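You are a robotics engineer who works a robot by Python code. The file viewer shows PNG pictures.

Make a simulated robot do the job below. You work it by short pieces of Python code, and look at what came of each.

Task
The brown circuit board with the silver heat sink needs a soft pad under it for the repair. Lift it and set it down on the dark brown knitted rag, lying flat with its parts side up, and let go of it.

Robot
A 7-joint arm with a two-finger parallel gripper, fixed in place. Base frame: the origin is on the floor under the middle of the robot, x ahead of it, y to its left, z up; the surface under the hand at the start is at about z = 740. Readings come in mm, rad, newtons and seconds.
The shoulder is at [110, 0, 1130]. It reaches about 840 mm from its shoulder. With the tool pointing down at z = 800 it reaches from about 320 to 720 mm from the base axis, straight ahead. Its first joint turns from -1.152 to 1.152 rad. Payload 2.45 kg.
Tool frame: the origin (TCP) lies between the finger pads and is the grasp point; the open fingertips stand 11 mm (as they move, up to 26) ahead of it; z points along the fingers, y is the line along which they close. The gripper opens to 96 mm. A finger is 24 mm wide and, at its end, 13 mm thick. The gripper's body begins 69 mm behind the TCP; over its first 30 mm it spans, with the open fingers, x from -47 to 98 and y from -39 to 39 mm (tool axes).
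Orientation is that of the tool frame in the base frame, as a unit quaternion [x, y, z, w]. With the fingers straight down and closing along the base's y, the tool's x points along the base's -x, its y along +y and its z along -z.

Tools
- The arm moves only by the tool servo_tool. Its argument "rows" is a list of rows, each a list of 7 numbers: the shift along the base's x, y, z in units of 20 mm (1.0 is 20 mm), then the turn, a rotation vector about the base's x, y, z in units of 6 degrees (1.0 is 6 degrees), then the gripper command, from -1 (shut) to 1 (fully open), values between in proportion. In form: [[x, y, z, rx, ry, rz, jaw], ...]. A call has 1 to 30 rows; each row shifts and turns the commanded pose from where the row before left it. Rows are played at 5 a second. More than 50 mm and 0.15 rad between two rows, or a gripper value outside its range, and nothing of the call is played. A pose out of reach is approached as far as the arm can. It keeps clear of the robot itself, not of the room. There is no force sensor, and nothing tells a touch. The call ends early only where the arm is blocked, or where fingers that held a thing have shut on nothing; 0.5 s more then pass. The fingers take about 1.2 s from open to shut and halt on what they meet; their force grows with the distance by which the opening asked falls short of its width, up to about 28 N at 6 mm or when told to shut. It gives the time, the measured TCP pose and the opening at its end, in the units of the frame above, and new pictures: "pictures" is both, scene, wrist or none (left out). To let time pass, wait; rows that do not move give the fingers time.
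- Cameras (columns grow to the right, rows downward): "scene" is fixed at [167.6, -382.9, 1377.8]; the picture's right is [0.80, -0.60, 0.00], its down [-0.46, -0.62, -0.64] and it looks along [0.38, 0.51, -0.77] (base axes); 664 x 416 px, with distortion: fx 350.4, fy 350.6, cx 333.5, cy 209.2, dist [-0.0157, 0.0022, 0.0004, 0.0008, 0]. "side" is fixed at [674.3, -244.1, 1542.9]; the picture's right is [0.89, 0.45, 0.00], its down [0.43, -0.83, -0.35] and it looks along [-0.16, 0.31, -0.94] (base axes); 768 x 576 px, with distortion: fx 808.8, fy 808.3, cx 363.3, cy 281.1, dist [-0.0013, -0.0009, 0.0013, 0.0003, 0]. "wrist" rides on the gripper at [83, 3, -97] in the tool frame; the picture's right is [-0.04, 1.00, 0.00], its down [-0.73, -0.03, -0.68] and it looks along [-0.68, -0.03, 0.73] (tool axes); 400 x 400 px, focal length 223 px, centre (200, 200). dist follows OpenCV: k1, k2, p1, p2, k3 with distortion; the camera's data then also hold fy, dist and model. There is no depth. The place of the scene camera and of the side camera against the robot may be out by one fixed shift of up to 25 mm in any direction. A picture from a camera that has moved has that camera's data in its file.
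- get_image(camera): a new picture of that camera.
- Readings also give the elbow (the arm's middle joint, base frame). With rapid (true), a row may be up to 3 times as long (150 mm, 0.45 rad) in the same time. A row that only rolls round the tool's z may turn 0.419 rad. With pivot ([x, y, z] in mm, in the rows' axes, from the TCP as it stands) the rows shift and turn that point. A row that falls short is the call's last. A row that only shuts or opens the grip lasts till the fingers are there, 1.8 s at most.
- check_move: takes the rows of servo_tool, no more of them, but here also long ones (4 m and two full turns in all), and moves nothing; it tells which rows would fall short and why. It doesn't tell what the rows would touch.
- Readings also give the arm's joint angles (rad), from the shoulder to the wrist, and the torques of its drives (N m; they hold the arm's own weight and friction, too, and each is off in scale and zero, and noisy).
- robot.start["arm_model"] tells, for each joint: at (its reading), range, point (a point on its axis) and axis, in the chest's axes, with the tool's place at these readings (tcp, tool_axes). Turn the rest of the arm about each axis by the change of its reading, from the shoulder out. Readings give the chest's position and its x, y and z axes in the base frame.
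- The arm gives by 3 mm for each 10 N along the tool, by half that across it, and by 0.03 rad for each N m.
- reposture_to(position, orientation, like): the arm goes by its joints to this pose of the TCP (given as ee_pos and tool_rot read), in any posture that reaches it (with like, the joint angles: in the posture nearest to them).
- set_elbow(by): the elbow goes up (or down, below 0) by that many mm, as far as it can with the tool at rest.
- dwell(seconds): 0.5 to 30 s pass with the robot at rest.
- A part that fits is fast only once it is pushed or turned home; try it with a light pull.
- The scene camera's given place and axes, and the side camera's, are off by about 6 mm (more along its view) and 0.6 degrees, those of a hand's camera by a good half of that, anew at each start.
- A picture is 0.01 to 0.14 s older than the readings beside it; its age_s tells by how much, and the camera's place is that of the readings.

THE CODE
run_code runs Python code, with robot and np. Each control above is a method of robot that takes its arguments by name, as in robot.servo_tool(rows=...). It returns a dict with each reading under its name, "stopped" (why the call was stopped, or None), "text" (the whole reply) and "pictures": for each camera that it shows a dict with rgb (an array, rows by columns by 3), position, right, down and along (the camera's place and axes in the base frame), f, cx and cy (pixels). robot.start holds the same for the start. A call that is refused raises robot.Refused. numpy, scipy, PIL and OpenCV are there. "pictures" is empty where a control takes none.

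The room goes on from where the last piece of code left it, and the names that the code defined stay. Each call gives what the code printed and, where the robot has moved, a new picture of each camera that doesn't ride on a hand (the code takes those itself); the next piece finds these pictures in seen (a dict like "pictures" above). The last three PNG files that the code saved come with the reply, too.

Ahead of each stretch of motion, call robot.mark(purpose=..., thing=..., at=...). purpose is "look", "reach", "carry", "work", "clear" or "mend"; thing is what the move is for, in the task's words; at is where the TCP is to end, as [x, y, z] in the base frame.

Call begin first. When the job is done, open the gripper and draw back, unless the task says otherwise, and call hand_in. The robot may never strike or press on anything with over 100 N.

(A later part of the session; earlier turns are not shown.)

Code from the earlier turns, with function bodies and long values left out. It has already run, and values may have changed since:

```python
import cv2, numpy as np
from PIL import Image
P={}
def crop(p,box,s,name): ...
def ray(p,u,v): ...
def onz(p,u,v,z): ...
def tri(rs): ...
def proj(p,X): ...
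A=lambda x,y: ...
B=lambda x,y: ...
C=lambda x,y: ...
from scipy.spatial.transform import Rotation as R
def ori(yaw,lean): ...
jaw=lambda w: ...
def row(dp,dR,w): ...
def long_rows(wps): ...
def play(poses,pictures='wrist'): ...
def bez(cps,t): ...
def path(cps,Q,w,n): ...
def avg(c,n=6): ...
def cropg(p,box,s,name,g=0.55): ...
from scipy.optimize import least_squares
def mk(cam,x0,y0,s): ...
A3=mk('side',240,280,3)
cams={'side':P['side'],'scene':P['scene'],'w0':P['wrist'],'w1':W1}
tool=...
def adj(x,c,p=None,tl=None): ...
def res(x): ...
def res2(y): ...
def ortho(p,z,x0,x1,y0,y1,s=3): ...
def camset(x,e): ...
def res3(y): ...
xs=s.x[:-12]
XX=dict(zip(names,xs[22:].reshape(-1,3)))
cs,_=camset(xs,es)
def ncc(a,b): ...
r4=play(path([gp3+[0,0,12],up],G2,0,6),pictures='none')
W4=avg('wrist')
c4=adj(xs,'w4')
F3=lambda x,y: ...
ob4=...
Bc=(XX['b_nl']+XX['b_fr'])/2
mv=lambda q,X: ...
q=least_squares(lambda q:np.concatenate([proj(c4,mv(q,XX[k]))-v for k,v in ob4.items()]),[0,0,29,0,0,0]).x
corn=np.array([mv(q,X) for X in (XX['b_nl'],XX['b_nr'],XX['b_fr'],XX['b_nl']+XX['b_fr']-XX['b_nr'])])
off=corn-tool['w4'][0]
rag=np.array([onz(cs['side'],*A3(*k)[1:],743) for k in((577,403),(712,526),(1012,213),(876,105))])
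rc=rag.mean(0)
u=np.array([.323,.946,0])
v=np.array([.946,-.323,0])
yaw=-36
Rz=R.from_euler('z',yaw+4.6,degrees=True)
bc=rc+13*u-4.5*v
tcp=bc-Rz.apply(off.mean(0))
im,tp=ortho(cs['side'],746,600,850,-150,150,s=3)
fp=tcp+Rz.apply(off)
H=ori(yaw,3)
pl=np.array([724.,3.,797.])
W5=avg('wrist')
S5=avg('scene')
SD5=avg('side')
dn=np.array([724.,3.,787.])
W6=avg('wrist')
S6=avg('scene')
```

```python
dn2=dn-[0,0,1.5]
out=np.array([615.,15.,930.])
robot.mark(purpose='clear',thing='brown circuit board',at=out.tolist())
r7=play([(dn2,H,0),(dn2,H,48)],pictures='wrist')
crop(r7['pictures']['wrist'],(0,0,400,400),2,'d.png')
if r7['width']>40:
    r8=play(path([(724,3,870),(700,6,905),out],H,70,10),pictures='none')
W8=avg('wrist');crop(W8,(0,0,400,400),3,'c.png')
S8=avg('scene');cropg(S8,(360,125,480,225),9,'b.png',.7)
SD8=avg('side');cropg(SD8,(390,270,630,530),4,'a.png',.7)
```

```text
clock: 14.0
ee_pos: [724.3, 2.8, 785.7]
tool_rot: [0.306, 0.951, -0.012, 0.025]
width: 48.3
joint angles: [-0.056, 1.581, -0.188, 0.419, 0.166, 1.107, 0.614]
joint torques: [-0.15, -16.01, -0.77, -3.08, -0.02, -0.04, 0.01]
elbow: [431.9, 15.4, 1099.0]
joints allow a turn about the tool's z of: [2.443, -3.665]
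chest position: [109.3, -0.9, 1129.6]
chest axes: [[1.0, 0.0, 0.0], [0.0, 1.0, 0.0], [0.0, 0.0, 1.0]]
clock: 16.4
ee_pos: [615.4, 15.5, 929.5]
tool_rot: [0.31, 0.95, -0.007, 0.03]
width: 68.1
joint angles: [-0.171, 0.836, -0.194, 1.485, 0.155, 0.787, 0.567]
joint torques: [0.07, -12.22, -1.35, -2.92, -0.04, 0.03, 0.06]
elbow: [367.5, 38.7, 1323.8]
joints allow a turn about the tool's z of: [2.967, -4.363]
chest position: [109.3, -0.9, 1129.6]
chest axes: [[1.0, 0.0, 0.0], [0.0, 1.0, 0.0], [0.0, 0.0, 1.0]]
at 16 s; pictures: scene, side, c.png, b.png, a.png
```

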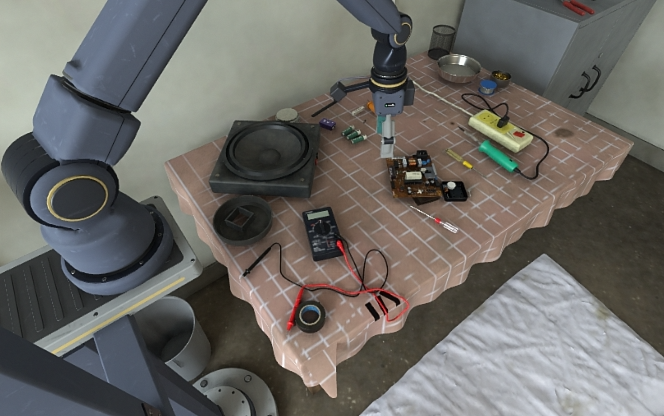

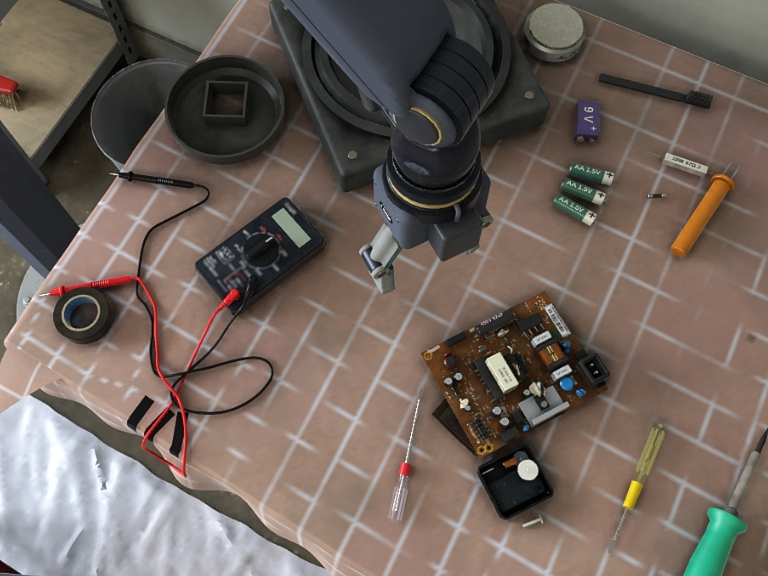

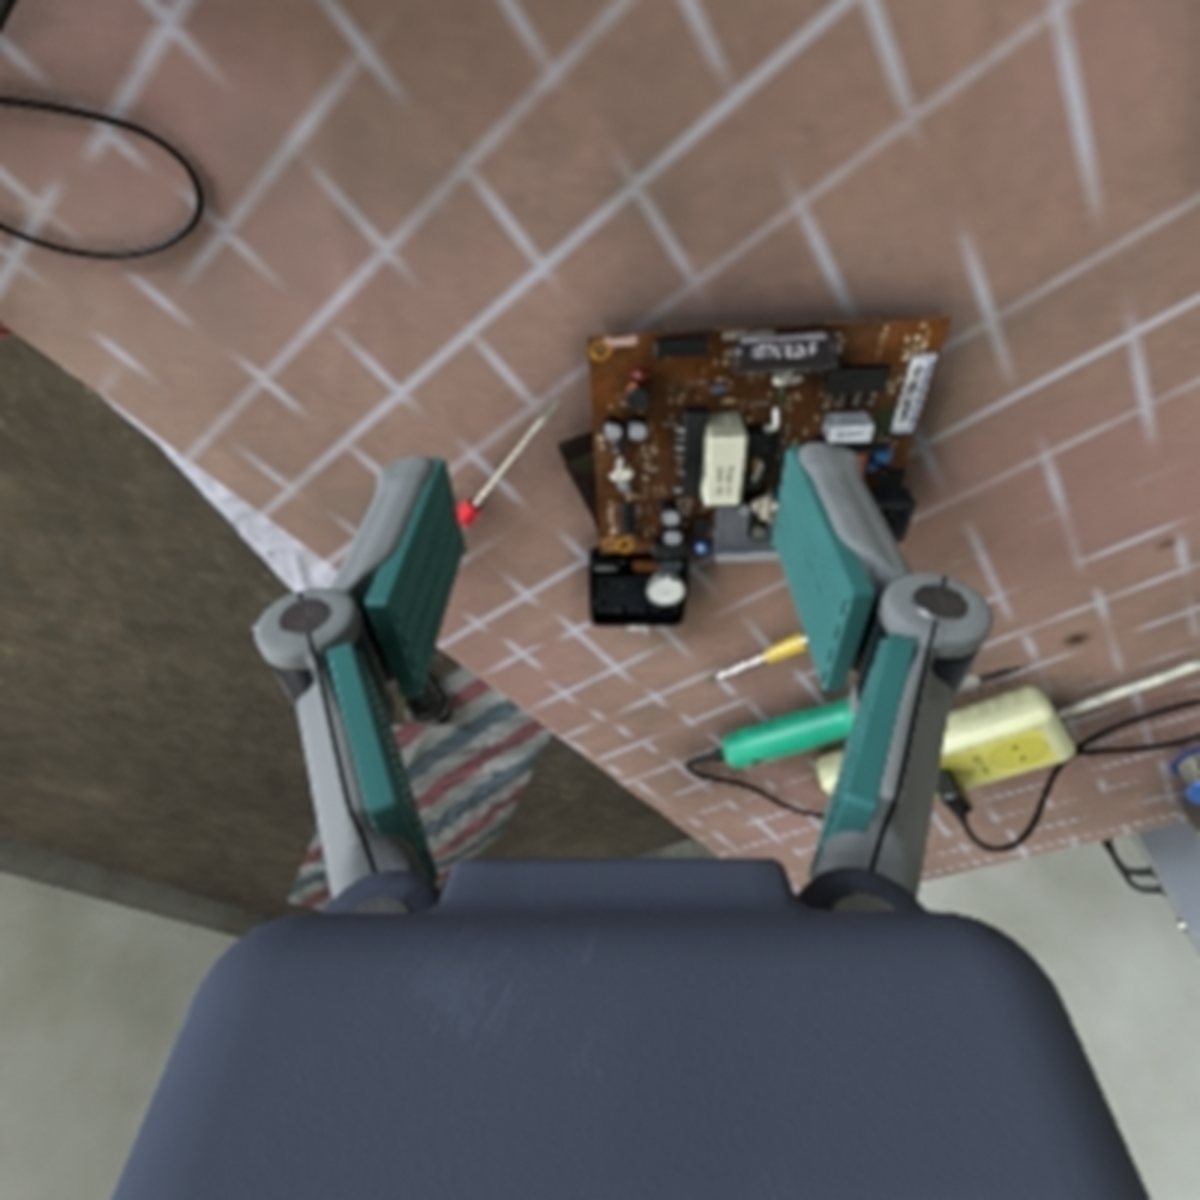

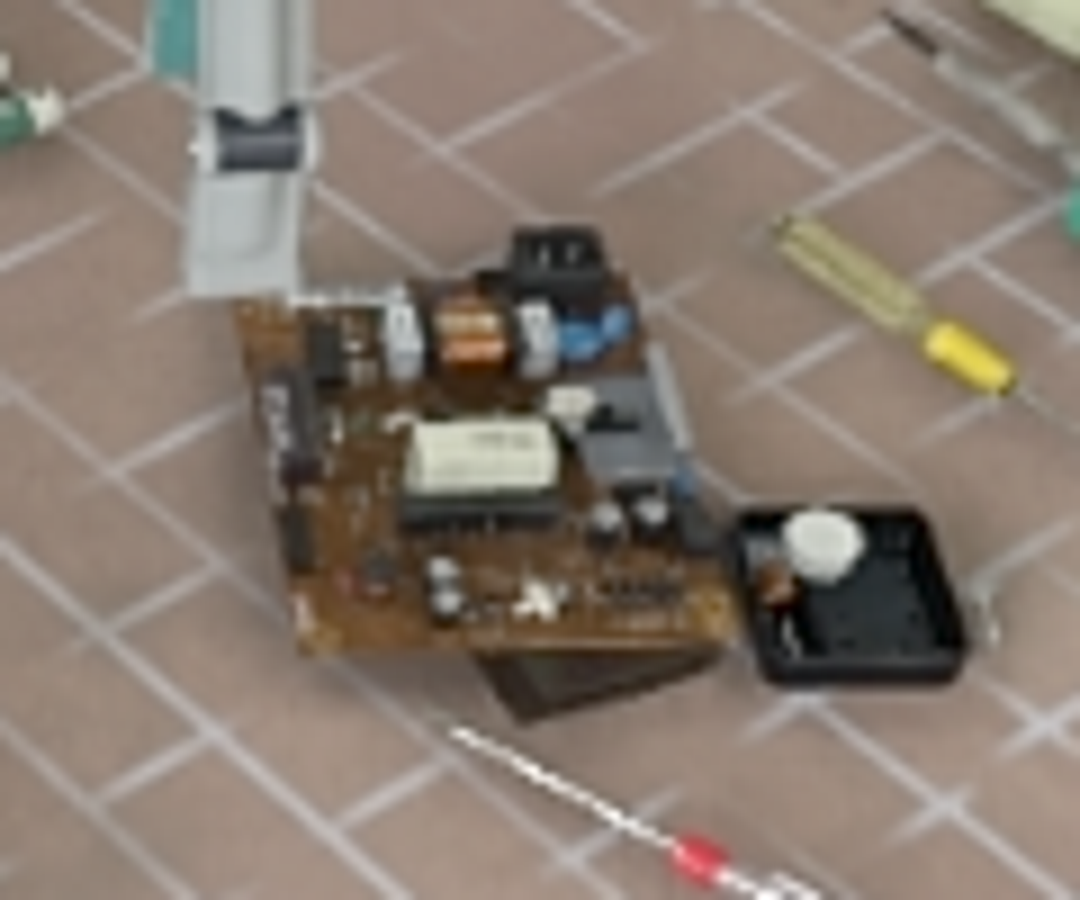

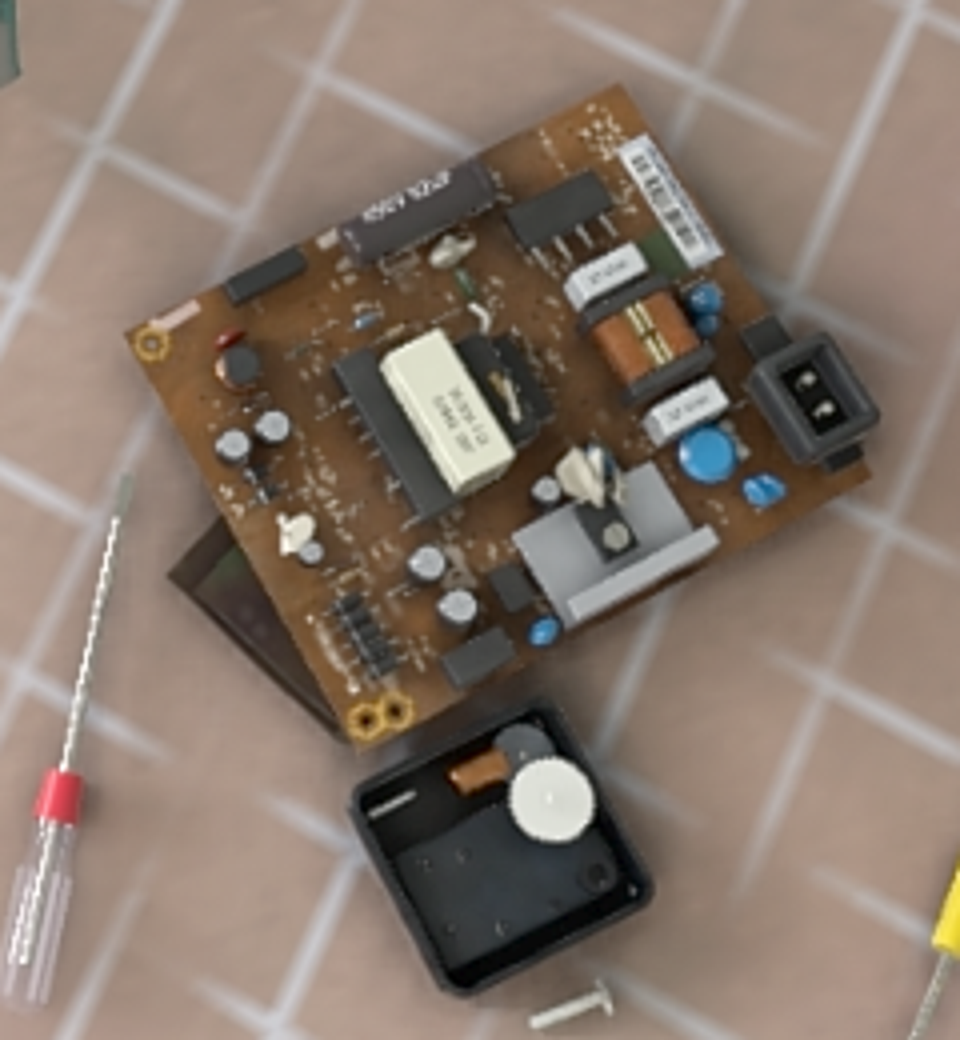

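```python
tool['w8']=(np.array(r8['ee_pos']),R.from_quat(r8['tool_rot']));cams['w8']=W8;cs['w8']=adj(xs,'w8')
a4=mk('side',390,270,4);b9=mk('scene',360,125,9);g3=mk('w8',0,0,3)
ob={'b_nl':[a4(620,82),g3(950,318)],'b_nr':[a4(123,333),b9(303,657),g3(588,336)],'b_fr':[a4(357,750),b9(742,645)],'ring':[a4(151,344),g3(601,350)],
'cap1':[a4(232,446),b9(447,600),g3(613,432)],'cap2':[a4(272,427),b9(442,572),g3(638,431)],'blue1':[a4(543,631),g3(702,548)],'blue2':[a4(705,300)]}
rf=lambda q:np.concatenate([proj(cs[c],mv(q,XX[k]))-(uu,vv) for k,l in ob.items() for c,uu,vv in l])
q=least_squares(rf,[140,90,9,0,0,-.55]).x
print('centre',Bc+q[:3],'rise',q[2],'tilt',np.degrees(np.arccos(R.from_rotvec(q[3:]).apply([0,0,1])[2])),'rms',rf(q).std())
d=np.abs(SD8['rgb'].astype(int)-P['side']['rgb']).max(-1)
Image.fromarray(np.clip(d*4,0,255).astype(np.uint8)).save('a.png')
```

```text
centre [735.6   7.8 748.6] rise 8.258417740543646 tilt 1.483687190225424 rms 0.5016868305319768
at 16 s; pictures: a.png
```

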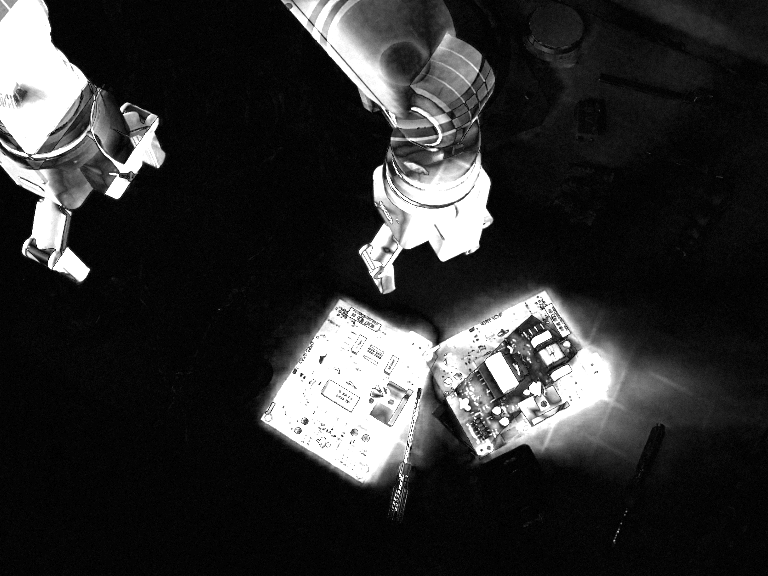

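Request:
hand_in()

```text
Handed in.
```

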